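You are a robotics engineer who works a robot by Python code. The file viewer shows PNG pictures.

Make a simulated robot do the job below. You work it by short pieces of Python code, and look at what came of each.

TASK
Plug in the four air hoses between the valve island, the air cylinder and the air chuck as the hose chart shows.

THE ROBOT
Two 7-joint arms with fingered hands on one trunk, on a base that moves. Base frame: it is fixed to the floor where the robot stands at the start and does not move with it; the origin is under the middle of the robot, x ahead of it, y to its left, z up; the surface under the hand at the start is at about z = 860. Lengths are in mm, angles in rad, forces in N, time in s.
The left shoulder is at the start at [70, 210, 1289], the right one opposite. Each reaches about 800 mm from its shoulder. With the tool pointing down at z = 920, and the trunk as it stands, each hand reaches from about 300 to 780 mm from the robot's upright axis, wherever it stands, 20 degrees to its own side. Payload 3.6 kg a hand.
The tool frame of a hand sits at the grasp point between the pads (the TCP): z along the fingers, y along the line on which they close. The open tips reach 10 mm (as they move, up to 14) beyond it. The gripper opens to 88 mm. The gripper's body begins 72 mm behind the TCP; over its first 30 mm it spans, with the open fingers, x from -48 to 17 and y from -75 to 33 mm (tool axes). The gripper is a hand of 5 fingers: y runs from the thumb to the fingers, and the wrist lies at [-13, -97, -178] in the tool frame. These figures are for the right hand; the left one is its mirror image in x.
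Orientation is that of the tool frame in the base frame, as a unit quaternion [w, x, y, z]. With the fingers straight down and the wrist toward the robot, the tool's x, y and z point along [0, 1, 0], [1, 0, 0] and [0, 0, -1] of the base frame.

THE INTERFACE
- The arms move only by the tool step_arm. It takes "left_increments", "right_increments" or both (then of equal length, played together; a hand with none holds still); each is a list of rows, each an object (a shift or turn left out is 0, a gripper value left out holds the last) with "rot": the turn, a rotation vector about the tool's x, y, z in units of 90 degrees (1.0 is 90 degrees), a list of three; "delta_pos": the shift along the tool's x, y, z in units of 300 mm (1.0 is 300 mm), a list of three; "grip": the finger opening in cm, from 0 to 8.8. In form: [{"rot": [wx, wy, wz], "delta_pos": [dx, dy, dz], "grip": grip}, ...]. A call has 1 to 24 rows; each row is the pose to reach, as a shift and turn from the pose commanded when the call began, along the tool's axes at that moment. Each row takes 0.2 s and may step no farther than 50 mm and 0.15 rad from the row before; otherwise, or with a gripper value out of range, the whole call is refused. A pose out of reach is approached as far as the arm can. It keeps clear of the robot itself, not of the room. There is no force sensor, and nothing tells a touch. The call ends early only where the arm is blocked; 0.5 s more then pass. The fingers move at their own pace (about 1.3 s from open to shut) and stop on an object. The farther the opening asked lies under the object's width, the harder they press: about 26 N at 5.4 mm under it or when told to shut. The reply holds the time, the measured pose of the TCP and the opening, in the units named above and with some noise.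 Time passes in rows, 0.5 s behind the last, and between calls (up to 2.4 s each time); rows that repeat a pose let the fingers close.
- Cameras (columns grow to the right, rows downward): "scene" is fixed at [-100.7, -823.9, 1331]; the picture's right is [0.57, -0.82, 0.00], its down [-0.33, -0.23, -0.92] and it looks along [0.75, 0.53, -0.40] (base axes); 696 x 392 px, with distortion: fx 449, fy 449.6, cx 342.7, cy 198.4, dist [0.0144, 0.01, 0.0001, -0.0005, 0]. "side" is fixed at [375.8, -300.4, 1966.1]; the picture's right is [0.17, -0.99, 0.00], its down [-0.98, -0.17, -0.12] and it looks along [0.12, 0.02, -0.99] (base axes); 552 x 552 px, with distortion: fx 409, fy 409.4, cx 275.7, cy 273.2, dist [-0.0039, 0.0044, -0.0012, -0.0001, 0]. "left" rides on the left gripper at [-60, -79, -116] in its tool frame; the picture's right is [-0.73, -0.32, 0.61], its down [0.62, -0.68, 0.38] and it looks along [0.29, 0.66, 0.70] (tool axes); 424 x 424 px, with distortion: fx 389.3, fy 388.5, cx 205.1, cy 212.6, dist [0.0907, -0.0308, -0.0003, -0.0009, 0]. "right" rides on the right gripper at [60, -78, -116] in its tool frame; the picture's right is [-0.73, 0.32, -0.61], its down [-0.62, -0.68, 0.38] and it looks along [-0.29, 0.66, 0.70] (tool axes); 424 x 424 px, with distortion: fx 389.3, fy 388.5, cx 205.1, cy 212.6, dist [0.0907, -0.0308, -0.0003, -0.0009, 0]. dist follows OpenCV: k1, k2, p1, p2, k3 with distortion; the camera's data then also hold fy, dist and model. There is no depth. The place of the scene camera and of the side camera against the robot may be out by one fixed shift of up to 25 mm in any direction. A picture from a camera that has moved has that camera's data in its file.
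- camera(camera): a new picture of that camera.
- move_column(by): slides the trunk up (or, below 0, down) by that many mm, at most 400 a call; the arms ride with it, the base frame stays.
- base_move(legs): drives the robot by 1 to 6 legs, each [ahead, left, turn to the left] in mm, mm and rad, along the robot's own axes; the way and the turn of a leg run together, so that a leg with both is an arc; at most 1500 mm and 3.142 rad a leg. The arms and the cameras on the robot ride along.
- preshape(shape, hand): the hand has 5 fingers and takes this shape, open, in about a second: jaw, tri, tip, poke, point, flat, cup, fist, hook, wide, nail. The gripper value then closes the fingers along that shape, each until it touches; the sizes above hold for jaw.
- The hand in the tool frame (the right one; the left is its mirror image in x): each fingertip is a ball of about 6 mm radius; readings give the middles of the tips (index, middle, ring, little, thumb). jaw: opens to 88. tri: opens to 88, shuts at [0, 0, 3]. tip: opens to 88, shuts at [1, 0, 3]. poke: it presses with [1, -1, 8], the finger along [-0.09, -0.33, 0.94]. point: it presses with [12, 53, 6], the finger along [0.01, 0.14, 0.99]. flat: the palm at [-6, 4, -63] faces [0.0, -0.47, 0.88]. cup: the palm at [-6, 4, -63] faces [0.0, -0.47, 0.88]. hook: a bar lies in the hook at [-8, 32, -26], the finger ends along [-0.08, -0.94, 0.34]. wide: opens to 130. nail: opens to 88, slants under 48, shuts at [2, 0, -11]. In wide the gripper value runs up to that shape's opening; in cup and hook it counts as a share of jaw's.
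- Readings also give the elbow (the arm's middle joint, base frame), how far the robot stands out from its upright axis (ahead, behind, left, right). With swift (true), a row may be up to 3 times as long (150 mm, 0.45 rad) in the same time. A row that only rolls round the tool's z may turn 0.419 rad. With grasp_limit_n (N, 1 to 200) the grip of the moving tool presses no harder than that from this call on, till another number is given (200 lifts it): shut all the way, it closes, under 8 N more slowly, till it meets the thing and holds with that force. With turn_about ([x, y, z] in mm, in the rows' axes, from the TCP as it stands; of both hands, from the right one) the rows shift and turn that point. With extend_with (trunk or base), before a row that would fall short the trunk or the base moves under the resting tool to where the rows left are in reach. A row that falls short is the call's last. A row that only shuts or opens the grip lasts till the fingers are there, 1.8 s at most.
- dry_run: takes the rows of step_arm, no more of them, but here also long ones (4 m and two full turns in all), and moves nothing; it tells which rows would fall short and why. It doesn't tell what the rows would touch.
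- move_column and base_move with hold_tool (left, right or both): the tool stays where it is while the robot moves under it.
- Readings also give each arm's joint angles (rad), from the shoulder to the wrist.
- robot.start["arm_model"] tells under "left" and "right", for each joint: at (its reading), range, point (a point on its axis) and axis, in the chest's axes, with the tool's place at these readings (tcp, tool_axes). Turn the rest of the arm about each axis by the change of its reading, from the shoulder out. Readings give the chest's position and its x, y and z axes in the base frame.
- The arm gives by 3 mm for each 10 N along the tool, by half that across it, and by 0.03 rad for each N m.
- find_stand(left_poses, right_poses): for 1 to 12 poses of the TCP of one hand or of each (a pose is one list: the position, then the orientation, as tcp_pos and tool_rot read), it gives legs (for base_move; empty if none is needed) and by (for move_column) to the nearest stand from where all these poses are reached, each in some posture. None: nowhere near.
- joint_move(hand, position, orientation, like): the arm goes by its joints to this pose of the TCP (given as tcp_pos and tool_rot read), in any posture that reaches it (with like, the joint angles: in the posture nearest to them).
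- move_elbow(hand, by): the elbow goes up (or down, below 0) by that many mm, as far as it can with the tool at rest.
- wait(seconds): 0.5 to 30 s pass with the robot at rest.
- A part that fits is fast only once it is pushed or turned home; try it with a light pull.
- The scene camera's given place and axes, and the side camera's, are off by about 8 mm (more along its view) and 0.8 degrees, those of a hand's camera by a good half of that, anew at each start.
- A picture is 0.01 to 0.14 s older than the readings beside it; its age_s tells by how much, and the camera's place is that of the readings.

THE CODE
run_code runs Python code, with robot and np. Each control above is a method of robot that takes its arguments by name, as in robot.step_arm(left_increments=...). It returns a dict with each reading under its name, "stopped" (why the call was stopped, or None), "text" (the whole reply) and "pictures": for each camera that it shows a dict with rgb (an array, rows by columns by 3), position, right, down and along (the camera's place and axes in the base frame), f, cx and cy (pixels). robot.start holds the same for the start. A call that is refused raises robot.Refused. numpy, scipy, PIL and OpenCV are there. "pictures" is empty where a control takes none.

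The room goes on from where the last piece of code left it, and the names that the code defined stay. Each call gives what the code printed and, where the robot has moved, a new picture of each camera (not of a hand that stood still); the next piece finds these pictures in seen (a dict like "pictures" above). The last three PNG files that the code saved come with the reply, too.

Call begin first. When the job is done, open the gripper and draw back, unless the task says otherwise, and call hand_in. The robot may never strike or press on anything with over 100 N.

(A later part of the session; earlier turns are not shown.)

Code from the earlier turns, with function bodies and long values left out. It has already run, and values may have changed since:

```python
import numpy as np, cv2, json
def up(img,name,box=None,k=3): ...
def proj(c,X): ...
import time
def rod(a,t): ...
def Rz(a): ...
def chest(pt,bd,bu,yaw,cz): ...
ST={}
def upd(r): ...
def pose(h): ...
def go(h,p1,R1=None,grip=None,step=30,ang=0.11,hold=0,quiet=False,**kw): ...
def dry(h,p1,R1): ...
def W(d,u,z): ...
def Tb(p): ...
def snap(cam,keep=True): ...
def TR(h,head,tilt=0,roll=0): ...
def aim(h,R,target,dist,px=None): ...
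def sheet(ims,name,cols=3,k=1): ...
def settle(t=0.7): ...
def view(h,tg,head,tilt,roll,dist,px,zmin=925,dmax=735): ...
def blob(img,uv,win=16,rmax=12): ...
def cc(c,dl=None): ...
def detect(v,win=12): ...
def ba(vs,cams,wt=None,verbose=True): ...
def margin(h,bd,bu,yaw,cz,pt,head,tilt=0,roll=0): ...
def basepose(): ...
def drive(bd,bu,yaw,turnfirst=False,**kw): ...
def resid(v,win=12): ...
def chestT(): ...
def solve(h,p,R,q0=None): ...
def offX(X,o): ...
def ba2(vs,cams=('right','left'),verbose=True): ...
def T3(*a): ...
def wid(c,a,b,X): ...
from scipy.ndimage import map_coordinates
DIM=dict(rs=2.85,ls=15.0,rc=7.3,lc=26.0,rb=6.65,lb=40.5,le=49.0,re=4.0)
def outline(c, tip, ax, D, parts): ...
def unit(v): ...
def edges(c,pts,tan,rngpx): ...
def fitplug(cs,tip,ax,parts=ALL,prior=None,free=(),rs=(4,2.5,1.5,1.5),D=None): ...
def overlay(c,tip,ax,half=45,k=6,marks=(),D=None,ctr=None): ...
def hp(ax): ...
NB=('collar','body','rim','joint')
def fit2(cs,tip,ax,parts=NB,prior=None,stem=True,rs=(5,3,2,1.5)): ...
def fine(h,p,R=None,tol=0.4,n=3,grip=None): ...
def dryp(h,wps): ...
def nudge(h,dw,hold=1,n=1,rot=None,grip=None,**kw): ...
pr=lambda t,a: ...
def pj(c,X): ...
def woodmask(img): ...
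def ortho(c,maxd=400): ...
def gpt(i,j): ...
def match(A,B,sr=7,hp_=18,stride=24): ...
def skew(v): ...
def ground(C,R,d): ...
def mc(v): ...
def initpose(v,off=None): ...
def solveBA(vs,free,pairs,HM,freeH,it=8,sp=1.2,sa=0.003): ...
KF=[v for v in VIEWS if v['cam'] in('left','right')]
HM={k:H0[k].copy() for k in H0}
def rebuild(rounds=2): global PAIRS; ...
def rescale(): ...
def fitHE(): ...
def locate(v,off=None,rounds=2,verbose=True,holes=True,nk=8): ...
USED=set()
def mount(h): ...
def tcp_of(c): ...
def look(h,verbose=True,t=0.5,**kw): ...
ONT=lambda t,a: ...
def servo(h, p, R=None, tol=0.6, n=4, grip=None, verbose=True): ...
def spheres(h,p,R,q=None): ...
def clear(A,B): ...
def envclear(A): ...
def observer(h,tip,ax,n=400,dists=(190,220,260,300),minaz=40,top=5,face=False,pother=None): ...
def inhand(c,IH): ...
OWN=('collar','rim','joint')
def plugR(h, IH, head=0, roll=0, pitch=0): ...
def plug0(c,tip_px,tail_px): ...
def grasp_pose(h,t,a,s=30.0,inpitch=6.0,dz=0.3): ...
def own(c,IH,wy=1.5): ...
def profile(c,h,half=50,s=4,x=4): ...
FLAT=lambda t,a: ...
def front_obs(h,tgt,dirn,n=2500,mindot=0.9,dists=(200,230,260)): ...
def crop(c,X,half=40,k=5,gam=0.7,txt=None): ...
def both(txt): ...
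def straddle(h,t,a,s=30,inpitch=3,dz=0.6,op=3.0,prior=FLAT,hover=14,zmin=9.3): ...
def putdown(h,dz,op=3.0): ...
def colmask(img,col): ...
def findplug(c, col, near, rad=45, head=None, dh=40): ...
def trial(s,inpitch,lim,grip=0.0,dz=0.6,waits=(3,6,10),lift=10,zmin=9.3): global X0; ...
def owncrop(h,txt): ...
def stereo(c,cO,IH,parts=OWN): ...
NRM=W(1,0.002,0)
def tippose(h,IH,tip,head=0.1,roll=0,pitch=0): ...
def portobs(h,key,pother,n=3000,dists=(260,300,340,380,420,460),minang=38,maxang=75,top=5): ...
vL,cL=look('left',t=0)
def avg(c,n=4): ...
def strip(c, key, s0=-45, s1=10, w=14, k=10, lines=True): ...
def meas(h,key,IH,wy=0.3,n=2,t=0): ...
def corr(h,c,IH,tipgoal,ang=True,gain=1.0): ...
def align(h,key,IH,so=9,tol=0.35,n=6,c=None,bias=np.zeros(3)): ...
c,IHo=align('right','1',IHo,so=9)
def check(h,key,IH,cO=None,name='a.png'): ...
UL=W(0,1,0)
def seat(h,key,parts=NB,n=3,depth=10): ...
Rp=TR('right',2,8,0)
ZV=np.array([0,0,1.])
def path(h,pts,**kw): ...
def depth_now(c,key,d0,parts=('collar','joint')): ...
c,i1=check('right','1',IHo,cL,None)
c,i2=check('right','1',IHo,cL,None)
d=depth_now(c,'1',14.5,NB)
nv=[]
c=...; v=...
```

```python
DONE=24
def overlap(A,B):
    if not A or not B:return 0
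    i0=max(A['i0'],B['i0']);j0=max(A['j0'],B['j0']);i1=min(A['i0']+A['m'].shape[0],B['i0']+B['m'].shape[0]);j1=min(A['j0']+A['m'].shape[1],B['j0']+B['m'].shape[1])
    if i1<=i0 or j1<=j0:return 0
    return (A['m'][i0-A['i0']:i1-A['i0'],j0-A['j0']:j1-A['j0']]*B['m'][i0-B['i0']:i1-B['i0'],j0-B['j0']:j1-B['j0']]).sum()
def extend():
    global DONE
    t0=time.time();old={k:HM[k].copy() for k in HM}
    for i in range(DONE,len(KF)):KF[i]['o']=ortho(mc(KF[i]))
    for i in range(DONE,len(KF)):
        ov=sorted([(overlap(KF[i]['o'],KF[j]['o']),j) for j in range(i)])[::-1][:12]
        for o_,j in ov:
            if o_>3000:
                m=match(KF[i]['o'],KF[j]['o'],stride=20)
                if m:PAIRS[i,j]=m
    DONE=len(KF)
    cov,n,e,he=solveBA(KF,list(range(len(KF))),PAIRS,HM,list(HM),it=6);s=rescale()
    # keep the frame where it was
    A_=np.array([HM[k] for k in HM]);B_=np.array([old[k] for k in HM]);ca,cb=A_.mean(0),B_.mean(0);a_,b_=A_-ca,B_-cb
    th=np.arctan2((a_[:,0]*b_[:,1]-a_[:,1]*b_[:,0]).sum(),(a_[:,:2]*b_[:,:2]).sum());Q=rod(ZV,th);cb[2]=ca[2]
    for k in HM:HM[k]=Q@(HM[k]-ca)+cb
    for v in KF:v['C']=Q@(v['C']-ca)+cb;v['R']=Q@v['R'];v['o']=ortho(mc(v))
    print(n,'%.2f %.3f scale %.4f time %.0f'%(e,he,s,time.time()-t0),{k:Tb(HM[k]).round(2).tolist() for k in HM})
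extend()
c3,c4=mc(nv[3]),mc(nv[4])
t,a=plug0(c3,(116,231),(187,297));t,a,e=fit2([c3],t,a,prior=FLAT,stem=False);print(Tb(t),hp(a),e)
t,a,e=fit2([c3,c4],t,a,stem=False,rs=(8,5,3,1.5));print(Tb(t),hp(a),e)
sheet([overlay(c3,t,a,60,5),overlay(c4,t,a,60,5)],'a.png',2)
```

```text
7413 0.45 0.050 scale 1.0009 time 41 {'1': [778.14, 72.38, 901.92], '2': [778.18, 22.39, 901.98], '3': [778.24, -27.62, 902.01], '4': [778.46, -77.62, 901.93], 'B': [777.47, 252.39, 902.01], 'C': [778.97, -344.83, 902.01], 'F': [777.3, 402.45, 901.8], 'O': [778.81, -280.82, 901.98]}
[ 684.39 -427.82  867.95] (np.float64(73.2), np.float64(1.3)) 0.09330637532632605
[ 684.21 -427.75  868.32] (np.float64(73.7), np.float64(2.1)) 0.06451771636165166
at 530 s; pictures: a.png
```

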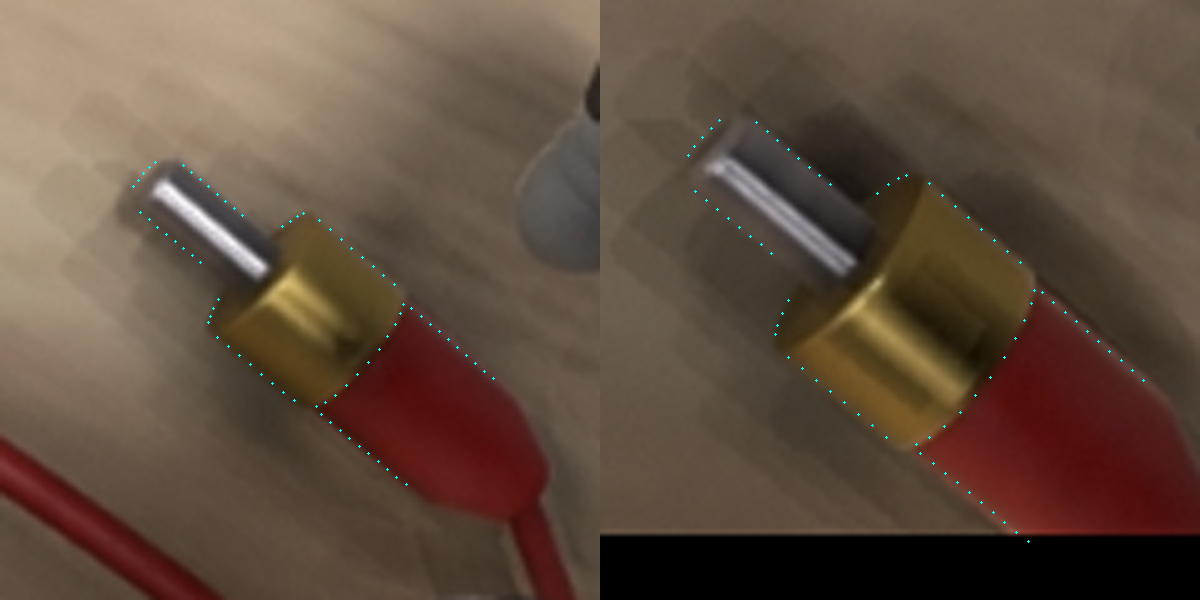

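```python
def pick(h,t,a,s=35,inpitch=3,lift=33,**kw):
    out=straddle(h,t,a,s=s,inpitch=inpitch,dz=1.0,zmin=9.2,**kw)
    if not out:return None
    IH,v,c=out
    nudge(h,[0,0,0],grip=0.0,hold=4,grasp_limit_n=4)
    ims=[owncrop(h,'closed')]
    nudge(h,[0,0,lift],n=4,hold=0)
    v=snap(h,False);c=locate(v,verbose=False);IH=own(c,IH,wy=0.3);ims.append(overlay(c,*inhand(c,IH),66,3))
    print('opening',ST[h+'_opening']);return IH,ims
out=pick('right',t,a)
if out:
    IH,ims=out
    if ST['right_opening']>7:
        wp=[(W(680,-420,903),TR('right',40,3)),tippose('right',IH,HM['C']-NRM*55)]
        print(dryp('right',wp+[tippose('right',IH,HM['C']+NRM*15)]))
        for w in wp:go('right',*w,step=15,ang=0.08)
        c,IH,t,a=meas('right','C',IH);ims.append(overlay(c,t,a,66,3))
    sheet(ims,'a.png',3)
```

```text
right at [ 421.4 -698.3  899.2] err [-0.88  1.27  4.  ] [ 0.23 -0.09  0.03] open 28.7 q [ 0.67  0.33  1.98  1.38 -0.12 -1.16 -1.13]
hover: plug [ 684.58 -427.75  868.  ] (np.float64(72.8), np.float64(1.4)) e 0.09 moved 0.3
down: tcp [ 674.23 -461.62  870.02] err [-0.03  0.32 -0.82] plug in hand [35.11 -0.72  4.37] [ 1.   -0.01  0.04] e 0.08
closed 8.5 [[6.8, 7.8, 3.8], [-7.4, 10.1, 2.7], [-0.5, -14.1, 3.5]]
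own [33.16 -6.42  9.51] [0.926, -0.252, 0.281] e 0.10
opening 8.0
every row is in reach
right at [ 443.8 -664.2  902.2] err [-0.8  -0.02 -0.8 ] [ 0.08 -0.23  0.14] open 7.7 q [ 0.99  0.17  2.07  1.53 -0.52 -0.68 -0.64]
right at [ 486.9 -597.7  901.6] err [ 2.   -0.34  0.02] [0.09 0.18 0.  ] open 8.8 q [ 1.46  0.3   2.57  1.42 -0.15  0.23 -0.68]
own [31.75 -3.83 12.38] [0.942, -0.218, 0.257] e 0.10
  tip-hole [-54.24  -3.18  -3.57] head/pitch [-1.9  1.4] n 919
at 546 s; pictures: scene, right, side, a.png
```

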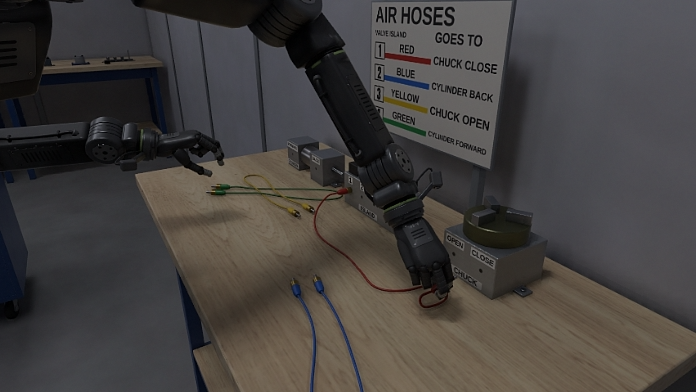

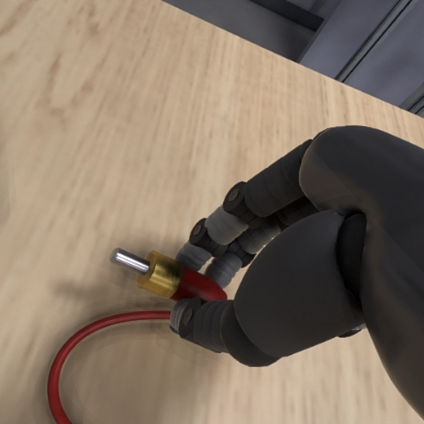

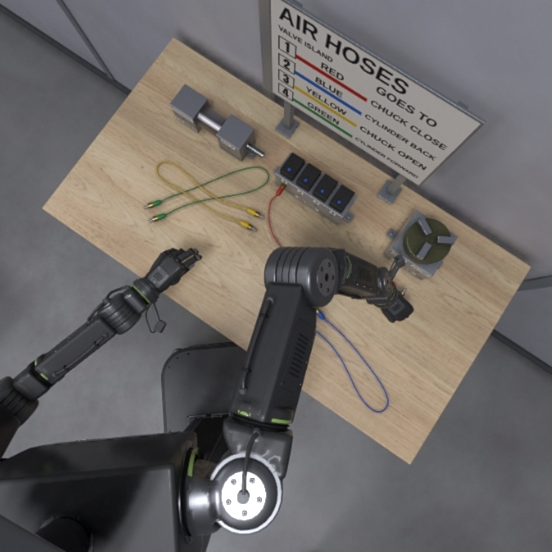

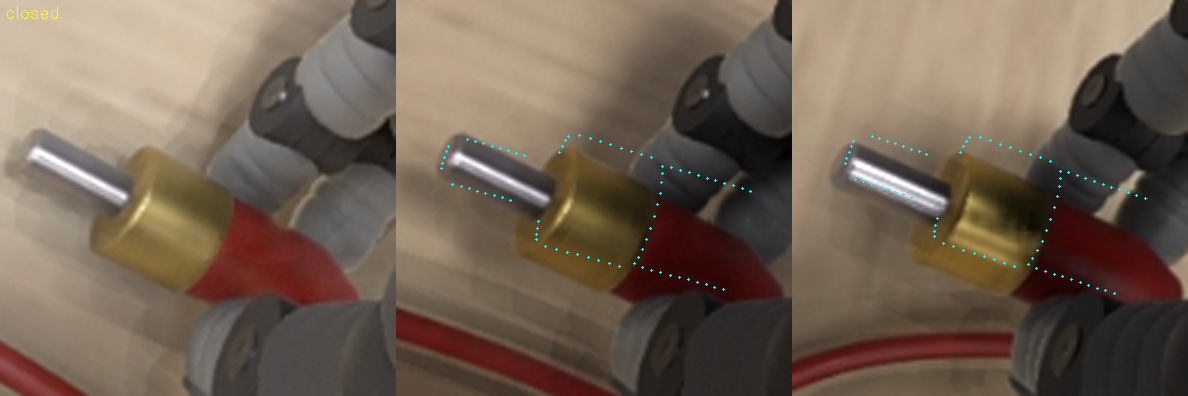

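```python
def escore(c,t,a,parts=OWN+('stem',)):
    pts,tan,tag=outline(c,t,a,DIM,parts);m,n,w=edges(c,pts,tan,1.5);off=((m-proj(c,pts))*n).sum(1)
    return float(np.mean(w*np.exp(-0.5*(off/0.45)**2)))
def own(c,IH,wy=0.3,multi=None,verbose=True):
    pc,Rg=tcp_of(c);sg=1 if c['cam']=='right' else -1;y0=(IH['t']-IH['a']*33)[1];ay=IH['a'][1]
    pri=lambda t,a:[((Rg.T@(t-a*33-pc))[1]-y0)*wy,((Rg.T@a)[1]-ay)*5]
    t,a,e=fit2([c],*inhand(c,IH),OWN,prior=pri,rs=(3,2,1.5));sc_=escore(c,t,a)
    if multi or (multi is None and sc_<0.62):
        cand=[]
        for x_ in(32,35,38):
            for y in np.arange(-5,3.1,1.0):
                for yaw in np.radians(np.arange(-24,17,4)):
                    for pit in np.radians([-8,2,12]):
                        a0=unit([sg*np.cos(yaw),np.sin(yaw),np.tan(pit)]);t0=np.array([0,y,2.7])+a0*x_
                        pts,tan,_=outline(c,pc+Rg@t0,Rg@a0,DIM,OWN+('stem',));uv,_=pj(c,pts)
                        if 'gm' not in c:
                            f=c['rgb'].astype('f4');l=f.mean(2,keepdims=True);f=np.concatenate([(f-l)*2,l],2);f=cv2.GaussianBlur(f,(0,0),1.0)
                            c['gm']=np.clip(np.sqrt((cv2.Sobel(f,-1,1,0)**2+cv2.Sobel(f,-1,0,1)**2).sum(2))/90,0,1)
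                        cand.append((map_coordinates(c['gm'],[uv[:,1],uv[:,0]],order=1).mean(),t0,a0))
        cand.sort(key=lambda z:-z[0]);pri=lambda t,a:[((Rg.T@(t-a*33-pc))[2]-2.7)*0.3]
        for _,t0,a0 in cand[:8]:
            t2,a2,e2=fit2([c],pc+Rg@t0,Rg@a0,OWN,prior=pri,rs=(3,2,1.5));s2=escore(c,t2,a2)
            if s2>sc_:t,a,e,sc_=t2,a2,e2,s2
    o=dict(t=Rg.T@(t-pc),a=Rg.T@a,score=sc_)
    if verbose:print('own',o['t'],o['a'].round(3).tolist(),'grip pt',(o['t']-o['a']*abs(o['t'][0]/o['a'][0])).round(1),'e %.2f score %.2f'%(e,sc_))
    return o
print(escore(c,t,a));t0=time.time()
IH=own(c,IH,multi=True);print(time.time()-t0);t,a=inhand(c,IH);print(Tb(t-HM['C']),hp(a),ST['right_fingertips'])
sheet([overlay(c,t,a,66,5)],'a.png',1)
up(np.clip(seen['scene']['rgb']*1.8,0,255).astype(np.uint8),'b.png',(340,230,520,330),6)
```

```text
0.2315755653467812
own [34.13 -9.93  5.41] [0.973, -0.221, 0.066] grip pt [ 0.  -2.2  3.1] e 0.06 score 0.57
5.102768659591675
[-52.46   2.37   4.01] (np.float64(-1.8), np.float64(12.5)) [[7.2, 7.1, 3.1], [-8.1, 9.3, 2.8], [-21.3, -4.7, -51.8], [-30.4, -5.1, -57.1], [-1.4, -13.7, 1.6]]
at 546 s; pictures: a.png, b.png
```

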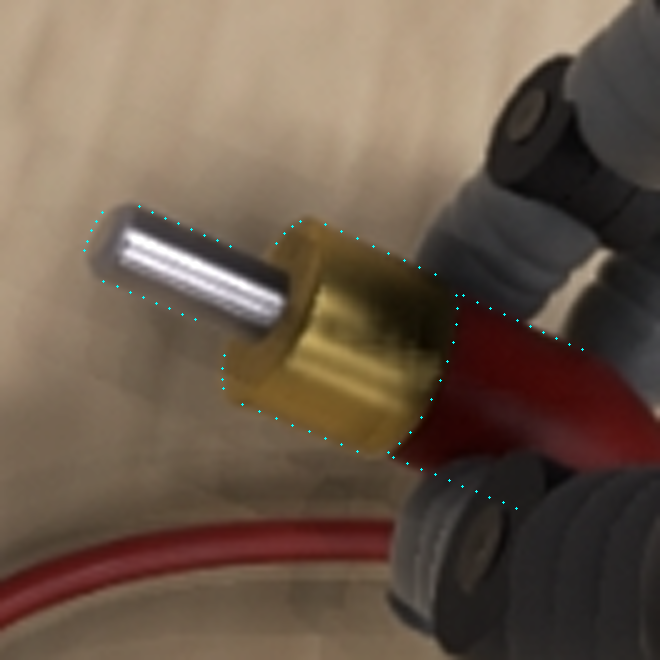

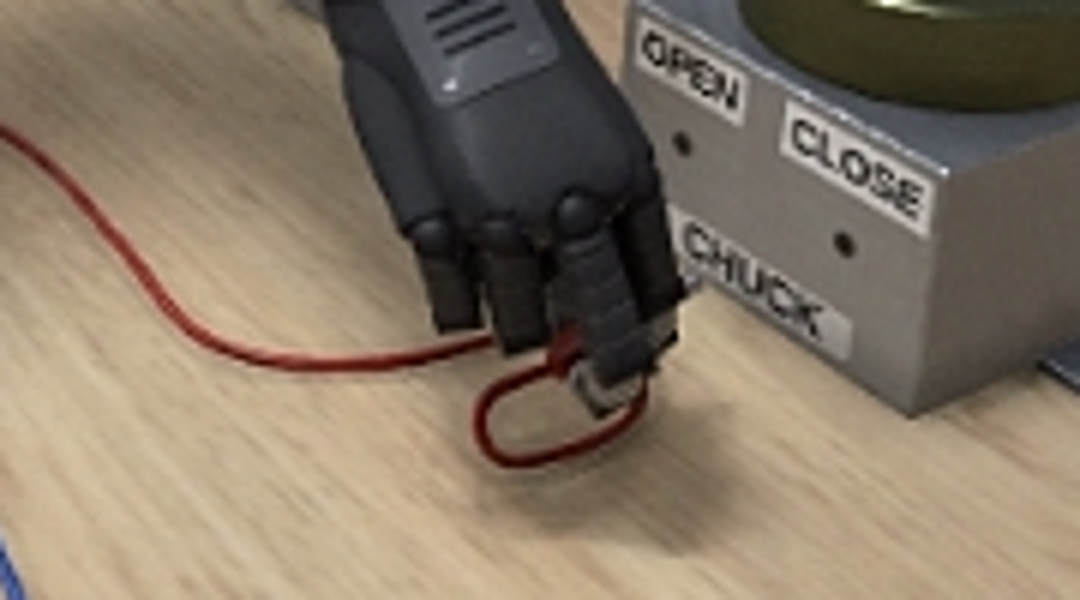

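```python
import inspect
_own=own
def own(c,IH,wy=0.3,multi=None,verbose=True):
    o=_own(c,IH,wy,False if multi is None else multi,False)
    if multi is None and o['score']<0.42:o=_own(c,IH,wy,True,False)
    if verbose:print('own',o['t'],o['a'].round(3).tolist(),'grip pt',(o['t']-o['a']*abs(o['t'][0]/o['a'][0])).round(1),'score %.2f'%o['score'])
    return o
corr('right',c,IH,HM['C']-NRM*35)
RL=TR('left',-132,0,51);pL=W(530,-45,935)
print(dryp('left',[(pL+W(-30,80,30),RL),(pL,RL)]))
go('left',pL+W(-30,80,30),RL);go('left',pL,RL)
c,IH=align('right','C',IH,so=20,tol=0.8,n=2)
vL,cL=look('left',t=0);cLa=avg(cL,4)
sheet([strip(cLa,'C',-70,10,16,12),strip(c,'C',-70,10,16,12)],'a.png',1);print(ST['right_joint angles'])
```

```text
every row is in reach
left at [ 471.3 -176.4  963.8] err [ 1.81 -0.9  -1.2 ] [0.17 0.01 0.04] open 18.6 q [ 0.7   0.22 -1.53  1.22  0.12  0.46  0.61]
left at [ 460.8 -258.8  933.9] err [-2.82  1.94 -1.1 ] [ 0.21  0.07 -0.13] open 18.6 q [ 0.61 -0.03 -1.51  0.95  0.09  0.48  0.52]
own [35.44 -9.3   5.4 ] [0.978, -0.199, 0.062] grip pt [ 0.  -2.1  3.2] score 0.57
  tip-hole [-32.55  -1.62  -0.89] head/pitch [-1.4  0.6] n 765
own [35.52 -9.32  5.36] [0.979, -0.195, 0.068] grip pt [ 0.  -2.3  2.9] score 0.58
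  tip-hole [-22.3   -1.75   0.21] head/pitch [-0.3 -0.5] n 659
own [35.6  -9.51  5.14] [0.979, -0.191, 0.075] grip pt [ 0.  -2.6  2.4] score 0.57
  tip-hole [-19.8    1.47   1.46] head/pitch [-0.5 -1. ] n 658
loc n 23 e 0.68 holes ['2', 'C', 'O'] 0.17 dC [-0.07  1.49 -0.85] dR [-0.22  0.04 -0.1 ]
[1.396, 0.37, 2.525, 1.101, 0.138, 0.602, -1.145]
at 554 s; pictures: scene, right, left, side, a.png
```

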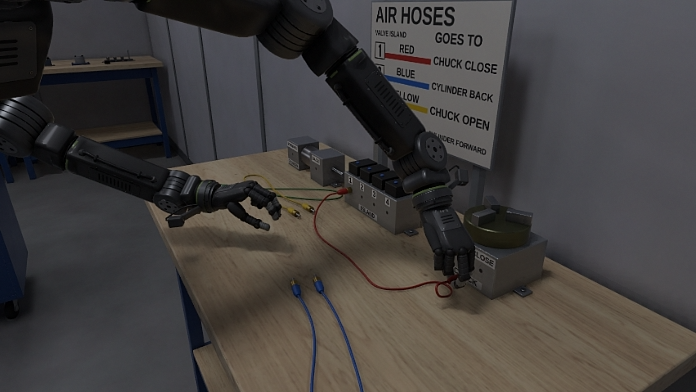

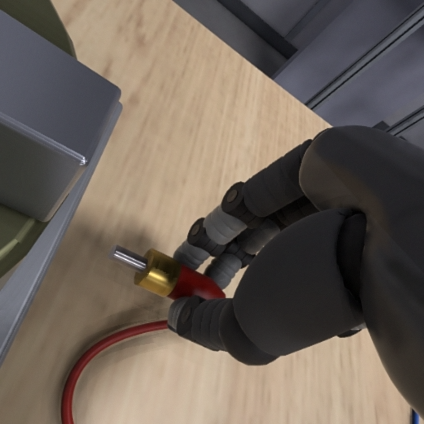

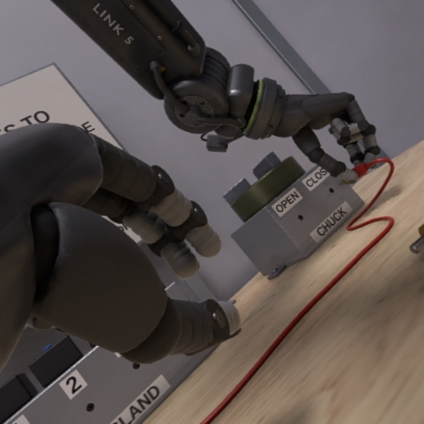

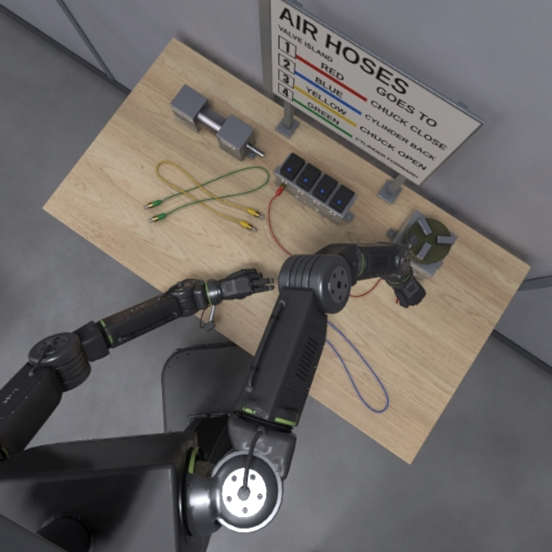

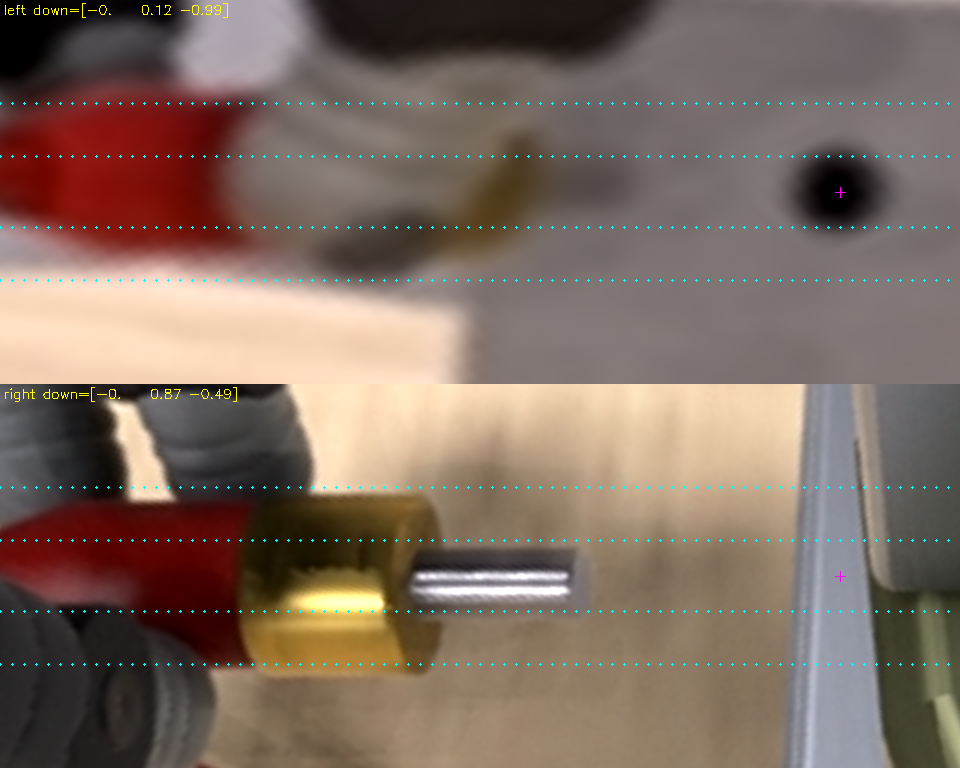

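```python
c,IH=align('right','C',IH,so=12.5,tol=0.35,n=6)
cLa=avg(cL|{'rgb':snap('left',False)['rgb']},4)
sheet([strip(cLa,'C',-70,10,16,12),strip(c,'C',-70,10,16,12)],'a.png',1);print(ST['right_joint angles'])
```

```text
own [35.64 -9.54  5.11] [0.979, -0.189, 0.079] grip pt [ 0.  -2.7  2.2] score 0.56
  tip-hole [-19.74   1.49   1.45] head/pitch [-0.7 -1.2] n 656
own [34.85 -9.87  5.76] [0.975, -0.203, 0.093] grip pt [ 0.  -2.6  2.4] score 0.56
  tip-hole [-12.58   0.6   -0.62] head/pitch [ 0.1 -2.1] n 409
own [34.74 -9.79  5.79] [0.974, -0.213, 0.074] grip pt [ 0.  -2.2  3.2] score 0.53
  tip-hole [-13.33  -0.56   0.56] head/pitch [0.7 1.1] n 586
own [34.58 -9.6   6.15] [0.974, -0.216, 0.073] grip pt [ 0.  -1.9  3.6] score 0.51
  tip-hole [-12.61   0.16  -0.45] head/pitch [0.9 1.2] n 553
own [34.59 -9.62  6.09] [0.974, -0.217, 0.07] grip pt [ 0.  -1.9  3.6] score 0.52
  tip-hole [-12.9    0.    -0.64] head/pitch [1.  1.4] n 556
own [34.73 -9.69  5.94] [0.975, -0.209, 0.081] grip pt [ 0.  -2.2  3.1] score 0.55
  tip-hole [-12.34   1.09  -0.03] head/pitch [-0.  -0.4] n 452
own [34.68 -9.63  6.  ] [0.974, -0.212, 0.076] grip pt [ 0.  -2.1  3.3] score 0.55
  tip-hole [-12.84  -0.61  -0.37] head/pitch [ 0.2 -0.2] n 466
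[1.319, 0.319, 2.398, 1.052, 0.401, 0.644, -1.272]
at 558 s; pictures: scene, right, side, a.png
```

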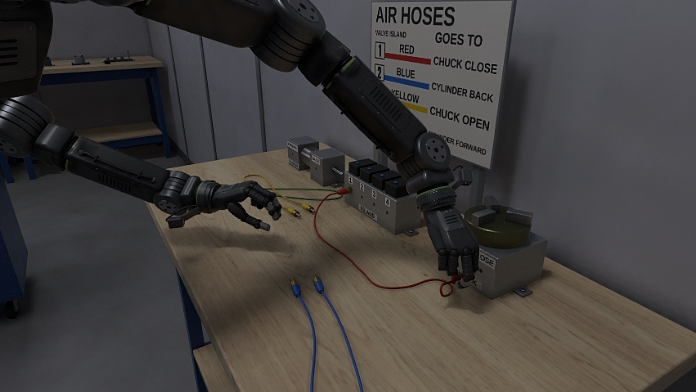

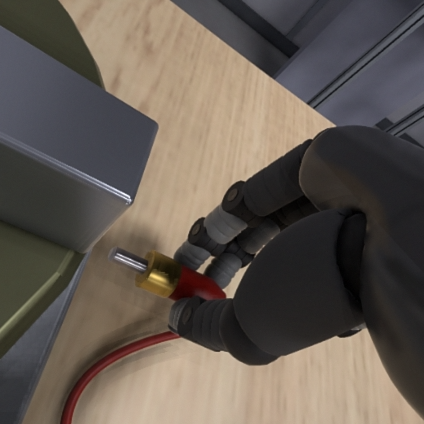

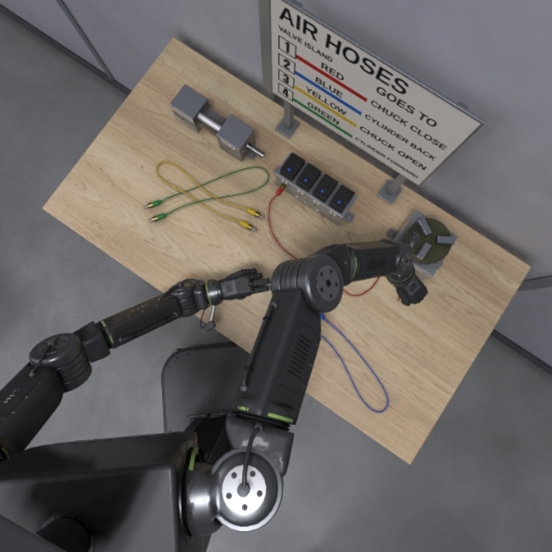

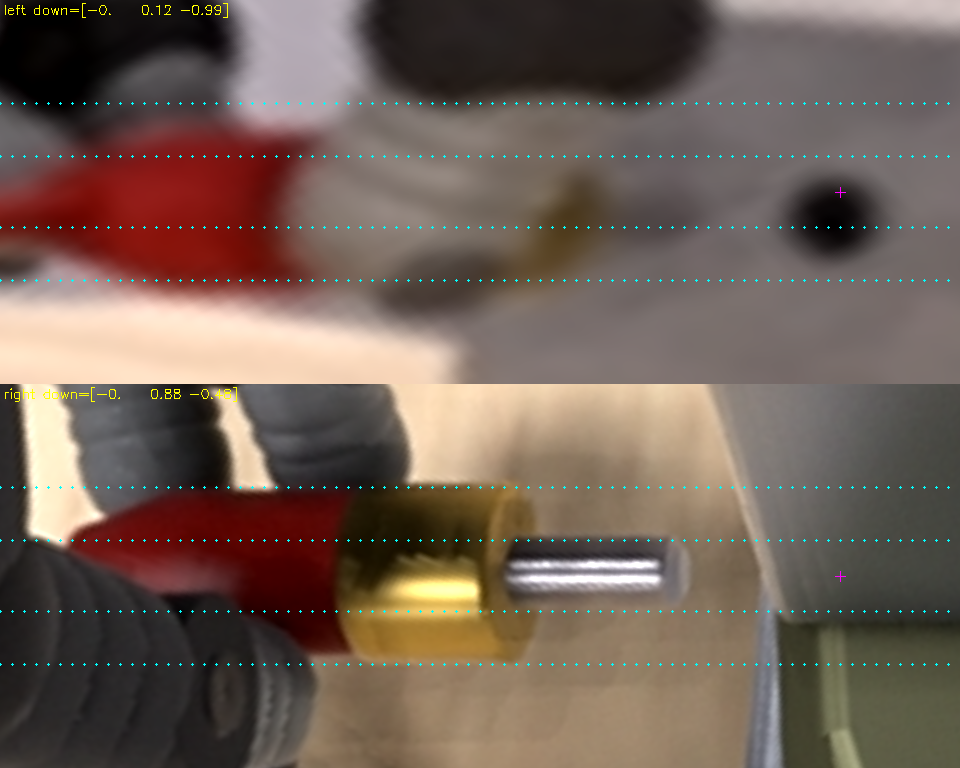

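```python
def obsview(h,n=3):
    v=avg(snap(h,False),n);return locate(v,verbose=False,rounds=1,nk=5)
def check(h,key,IH,obs=True,name='a.png',s0=-60,s1=10,k=12):
    v=avg(snap(h,False),2);c=locate(v,verbose=False);pc,Rg=tcp_of(c);t,a=inhand(c,IH)
    print('tcp',Tb(pc),'read',Tb(pose(h)[0]),'tip if no slip',Tb(t-HM[key]),'n',v['n'],'open',ST[h+'_opening'],[ST[h+'_fingertips'][i] for i in(0,1,4)])
    ims=[strip(c,key,s0,s1,14,k)]
    if obs:
        co=obsview('left' if h=='right' else 'right');ims.insert(0,strip(co,key,s0,s1,14,k))
    if name:sheet(ims,name,2)
    return c,ims
USED.add('C')
nudge('right',NRM*17.3+W(0,0.4,0.25),n=6,hold=1)
c,ims=check('right','C',IH)
```

```text
tcp [ 746.89 -347.75  905.48] read [ 746.7  -345.23  906.8 ] tip if no slip [ 4.18 -0.88 -0.02] n 280 open 8.8 [[7.8, 8.1, 3.4], [-8.1, 9.3, 2.8], [-1.2, -13.3, 2.2]]
at 559 s; pictures: scene, right, side, a.png
```

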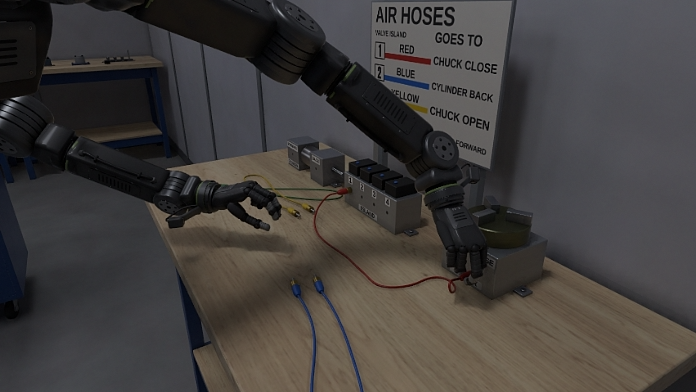

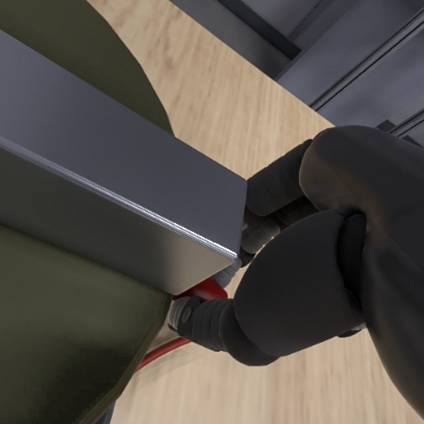

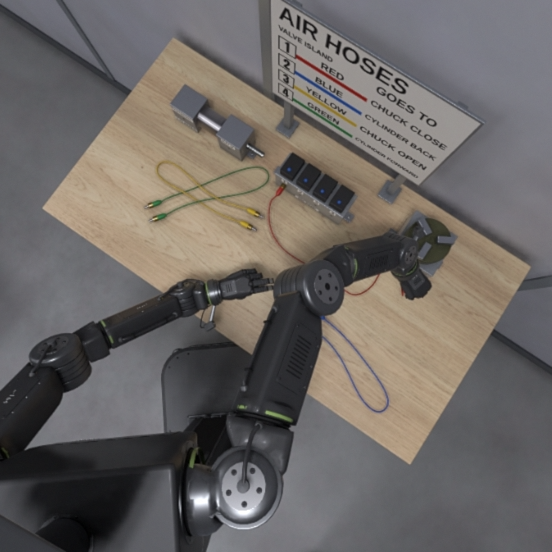

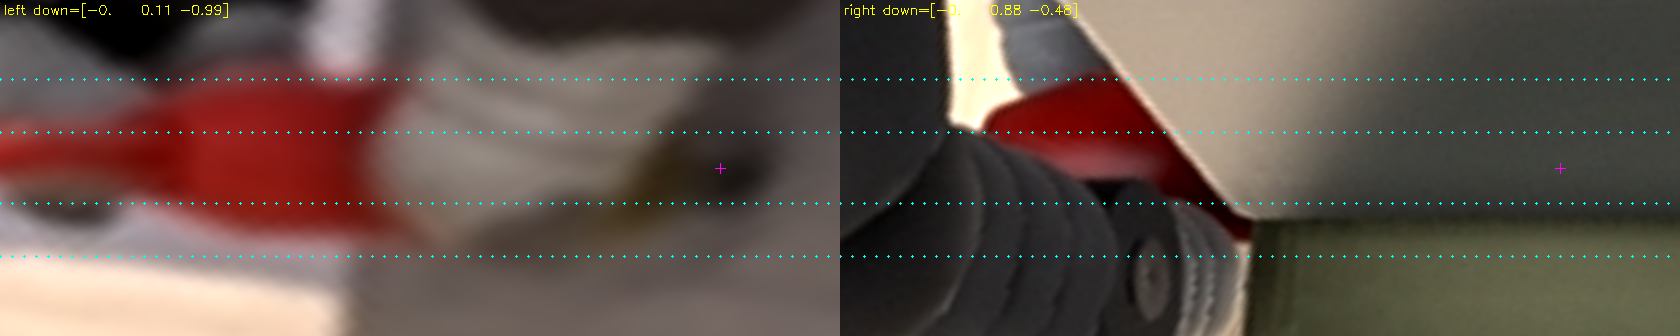

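```python
nudge('right',NRM*2.5+W(0,0.9,-1.1),n=2,hold=0)
c,i1=check('right','C',IH,name=None)
nudge('right',NRM*3.5,n=2,hold=0,grip=0.0,grasp_limit_n=8)
c,i2=check('right','C',IH,name=None)
sheet(i1+i2,'a.png',2)
```

```text
tcp [ 748.77 -346.87  904.14] read [ 747.61 -346.03  904.6 ] tip if no slip [ 6.07 -0.02 -1.39] n 242 open 8.9 [[7.8, 8.1, 3.4], [-8.1, 9.3, 2.8], [-1.2, -13.3, 2.2]]
tcp [ 752.25 -346.69  904.15] read [ 751.75 -345.24  905.2 ] tip if no slip [ 9.55  0.16 -1.41] n 217 open 8.3 [[7.0, 8.7, 4.6], [-7.6, 10.2, 3.2], [-1.2, -13.3, 2.2]]
at 561 s; pictures: scene, right, side, a.png
```

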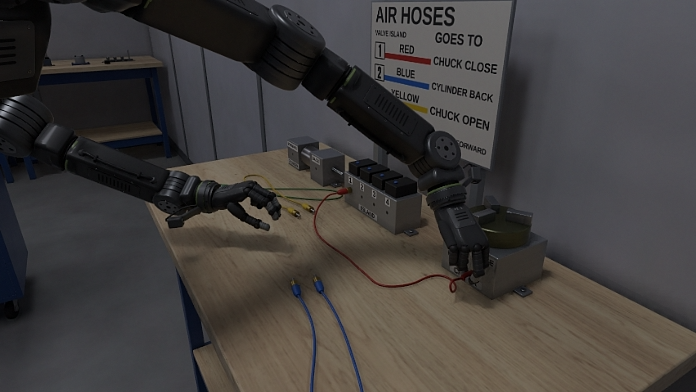

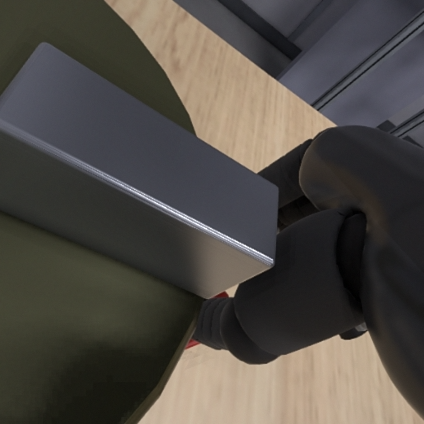

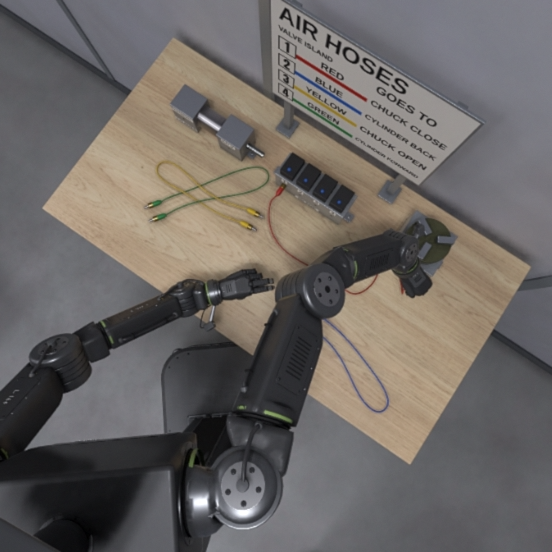

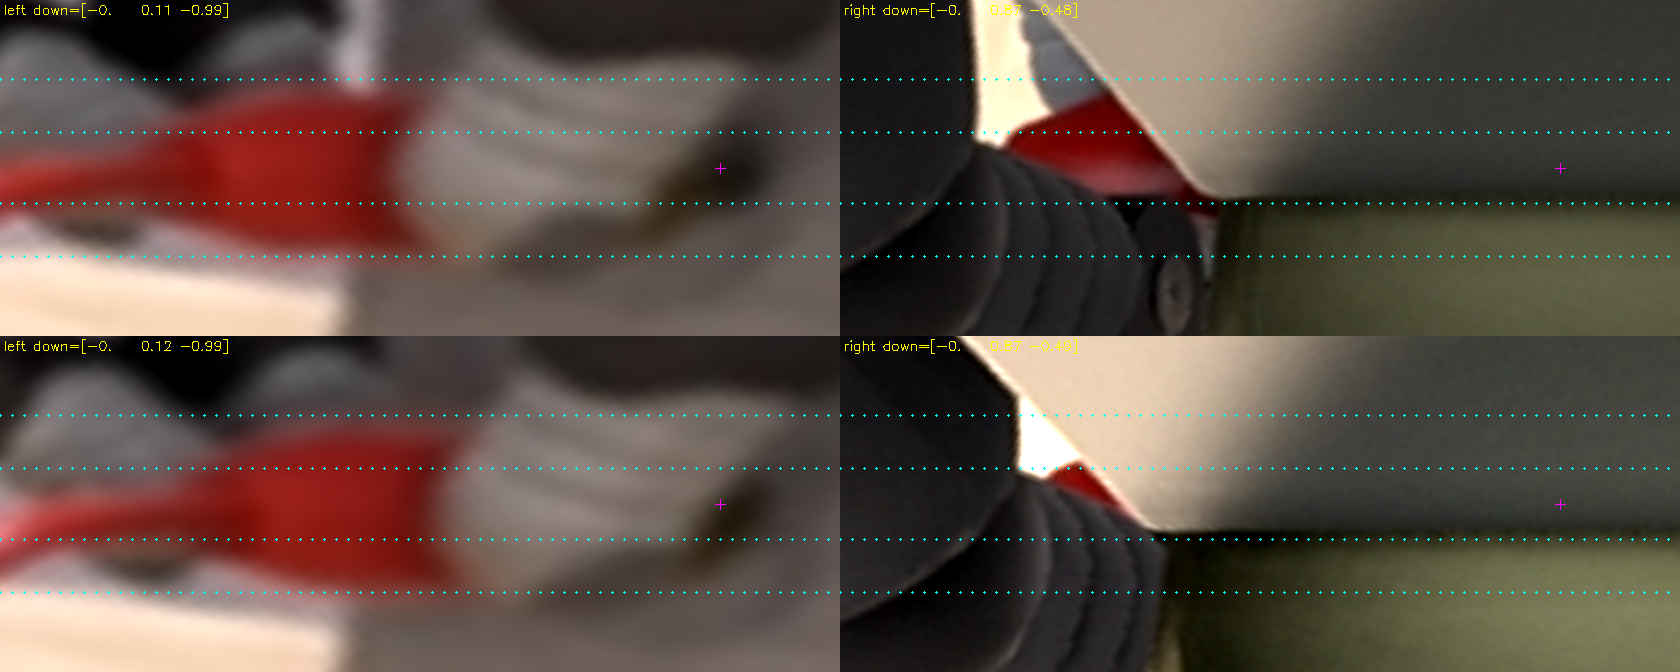

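```python
nudge('right',NRM*3.7+W(0,-0.2,0.6),n=2,hold=0)
c,i1=check('right','C',IH,name=None)
def release(h,key,hd=None,tilt=8,back=16):
    sg=1 if h=='right' else -1
    nudge(h,-NRM*0.7,hold=0,grip=2.8,grasp_limit_n=200);nudge(h,[0,0,0],grip=2.8,hold=0)
    nudge(h,-NRM*8+[0,0,20],n=2,hold=0)
    go(h,HM[key]-NRM*52+[0,0,24],TR(h,4*sg,tilt,0),step=15,quiet=True)
release('right','C')
c,i2=check('right','C',IH,name=None);d=depth_now(c,'C',12,('collar','joint','body'))
sheet(i1+i2,'a.png',2)
```

```text
tcp [ 753.77 -346.98  904.86] read [ 753.19 -345.02  904.9 ] tip if no slip [11.07 -0.19 -0.72] n 218 open 8.3 [[7.7, 7.4, 4.0], [-7.5, 10.8, 3.2], [-1.9, -12.9, 1.5]]
tcp [ 726.74 -347.14  925.6 ] read [ 726.37 -345.49  925.6 ] tip if no slip [-17.84   9.84  22.42] n 980 open 27.6 [[7.4, 20.3, 3.5], [-6.9, 20.1, 3.4], [-0.3, -21.6, 1.6]]
  depth 9.44 [-0.6  0.2] e 0.08
at 565 s; pictures: scene, right, side, a.png
```

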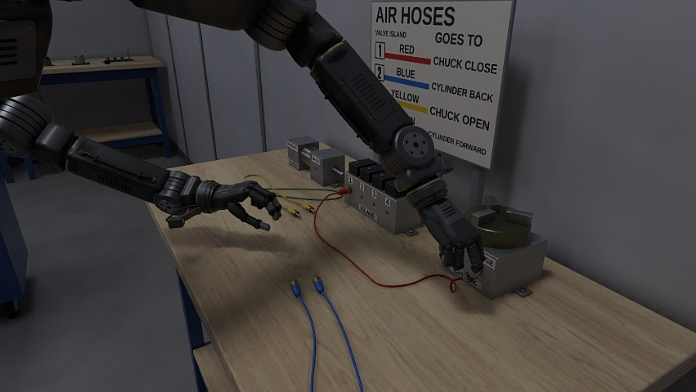

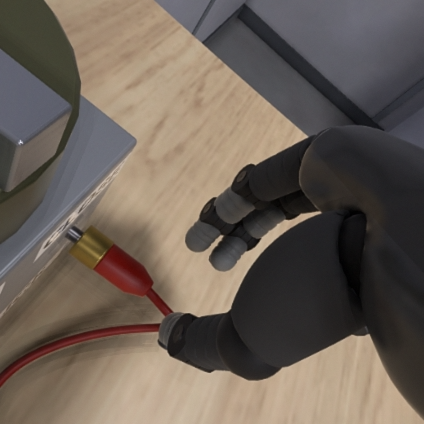

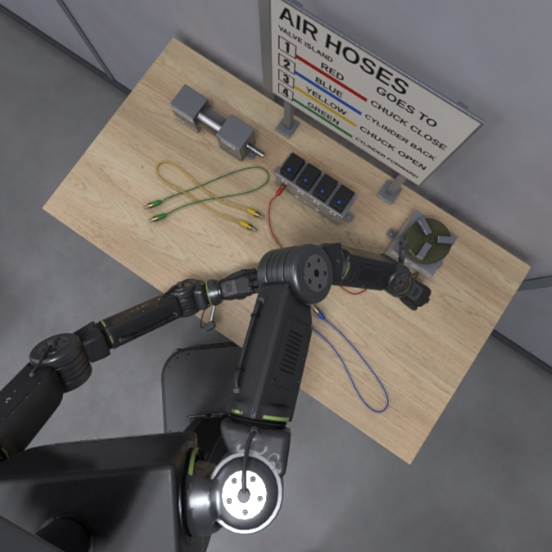

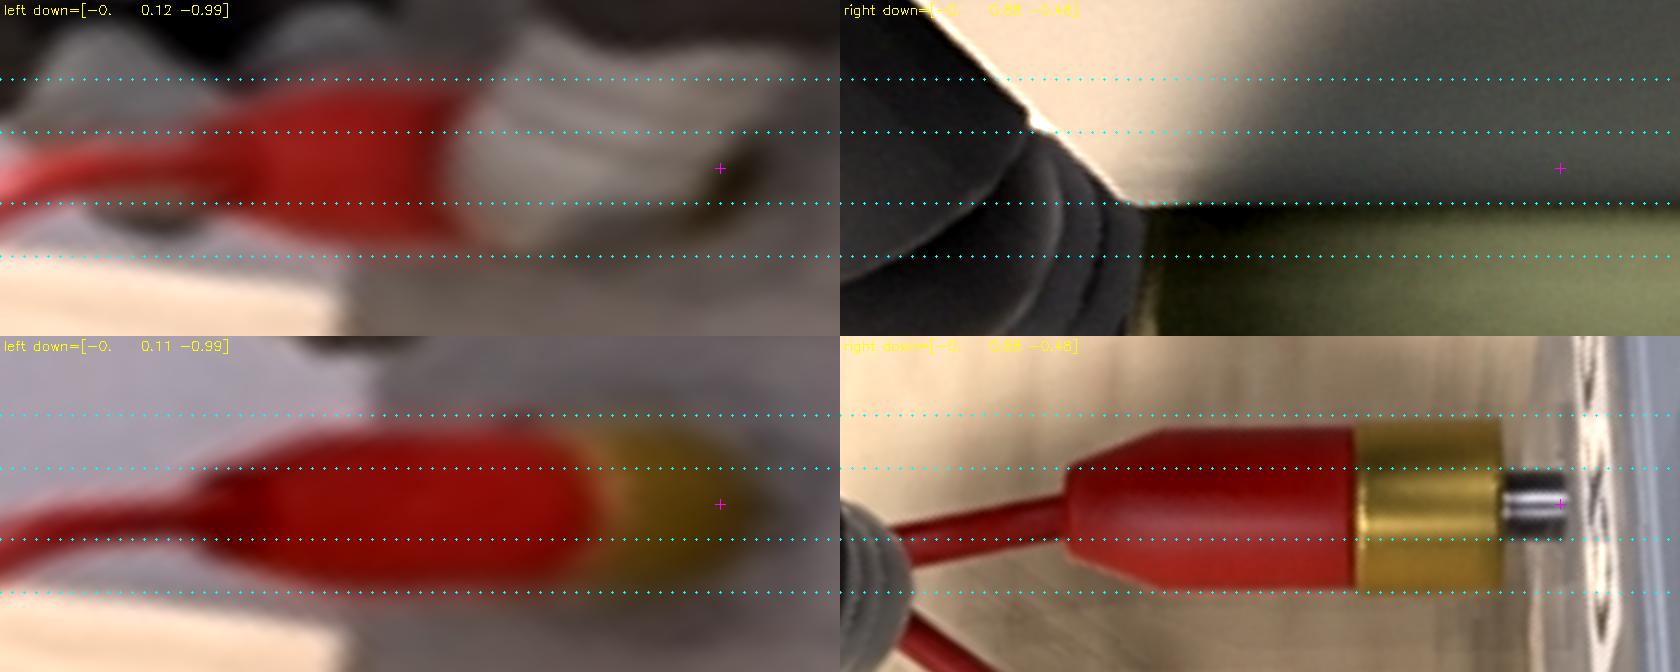

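```python
def home(h,key,d,rounds=4,du=1.1,z=2.4,tilt=8,lim=18,obs=False,push=7.5,roll=0):
    sg=1 if h=='right' else -1;Rp=TR(h,2*sg,tilt,roll);ims=[]
    if ST[h+'_shape']!='tip':
        upd(robot.preshape(shape='tip',hand=h));nudge(h,[0,0,0],grip=2.8,hold=1,grasp_limit_n=200)
    for k in range(rounds):
        gp=HM[key]+NRM*(d-44.7)+UL*du*sg+ZV*z
        if pose(h)[0][2]>gp[2]+10:servo(h,gp+[0,0,15],Rp,tol=1.5,n=2,verbose=False)
        v,c=servo(h,gp,Rp,tol=0.55,n=4,verbose=False);p0=tcp_of(c)[0];print('round',k,'pinch err',Tb(p0-gp))
        nudge(h,[0,0,0],grip=0.0,hold=0,grasp_limit_n=lim)
        cmd=min(push,14.6-d+5.5);nudge(h,NRM*cmd,n=3,hold=1)
        for j in range(2):
            v=snap(h,False);c=locate(v,verbose=False,rounds=1);pc=tcp_of(c)[0];adv=(pc-p0)@NRM;e=gp-pc;e=e-NRM*(e@NRM);print('   pushed %.1f of %.1f, off'%(adv,cmd),Tb(-e),'open',ST[h+'_opening'])
            if np.linalg.norm(e)>2.2 or j==1 or d+adv>16.0:break
            more=float(np.clip(6.0-(cmd-adv),0,3.0));cmd+=more;nudge(h,NRM*more+e*0.7,n=1,hold=1)
        ims.append(strip(c,key,-60,10,14,8))
        nudge(h,-NRM*max(0,cmd-adv),hold=0);nudge(h,[0,0,0],grip=2.6,hold=0,grasp_limit_n=200)
        nudge(h,-NRM*11,n=2,hold=0)
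        v=avg(snap(h,False),2);c=locate(v,verbose=False);d=depth_now(c,key,min(14.6,d+1.5),('collar','joint','body'));ims.append(strip(c,key,-60,10,14,8))
        if d>14.35:break
    sheet(ims,'a.png',2);return d
d=home('right','C',d,rounds=2)
```

```text
round 0 pinch err [ 0.08 -0.19  0.05]
   pushed 1.9 of 7.5, off [ 0.   -0.9  -0.57] open 8.8
   pushed 2.1 of 7.9, off [ 0.   -0.25 -0.31] open 8.6
  depth 10.55 [-1.2 -0.1] e 0.07
round 1 pinch err [ 0.15  0.56 -0.34]
   pushed 1.1 of 7.5, off [ 0.   -2.09  1.57] open 4.0
  depth 10.71 [-1.2 -0.2] e 0.09
at 593 s; pictures: scene, right, side, a.png
```

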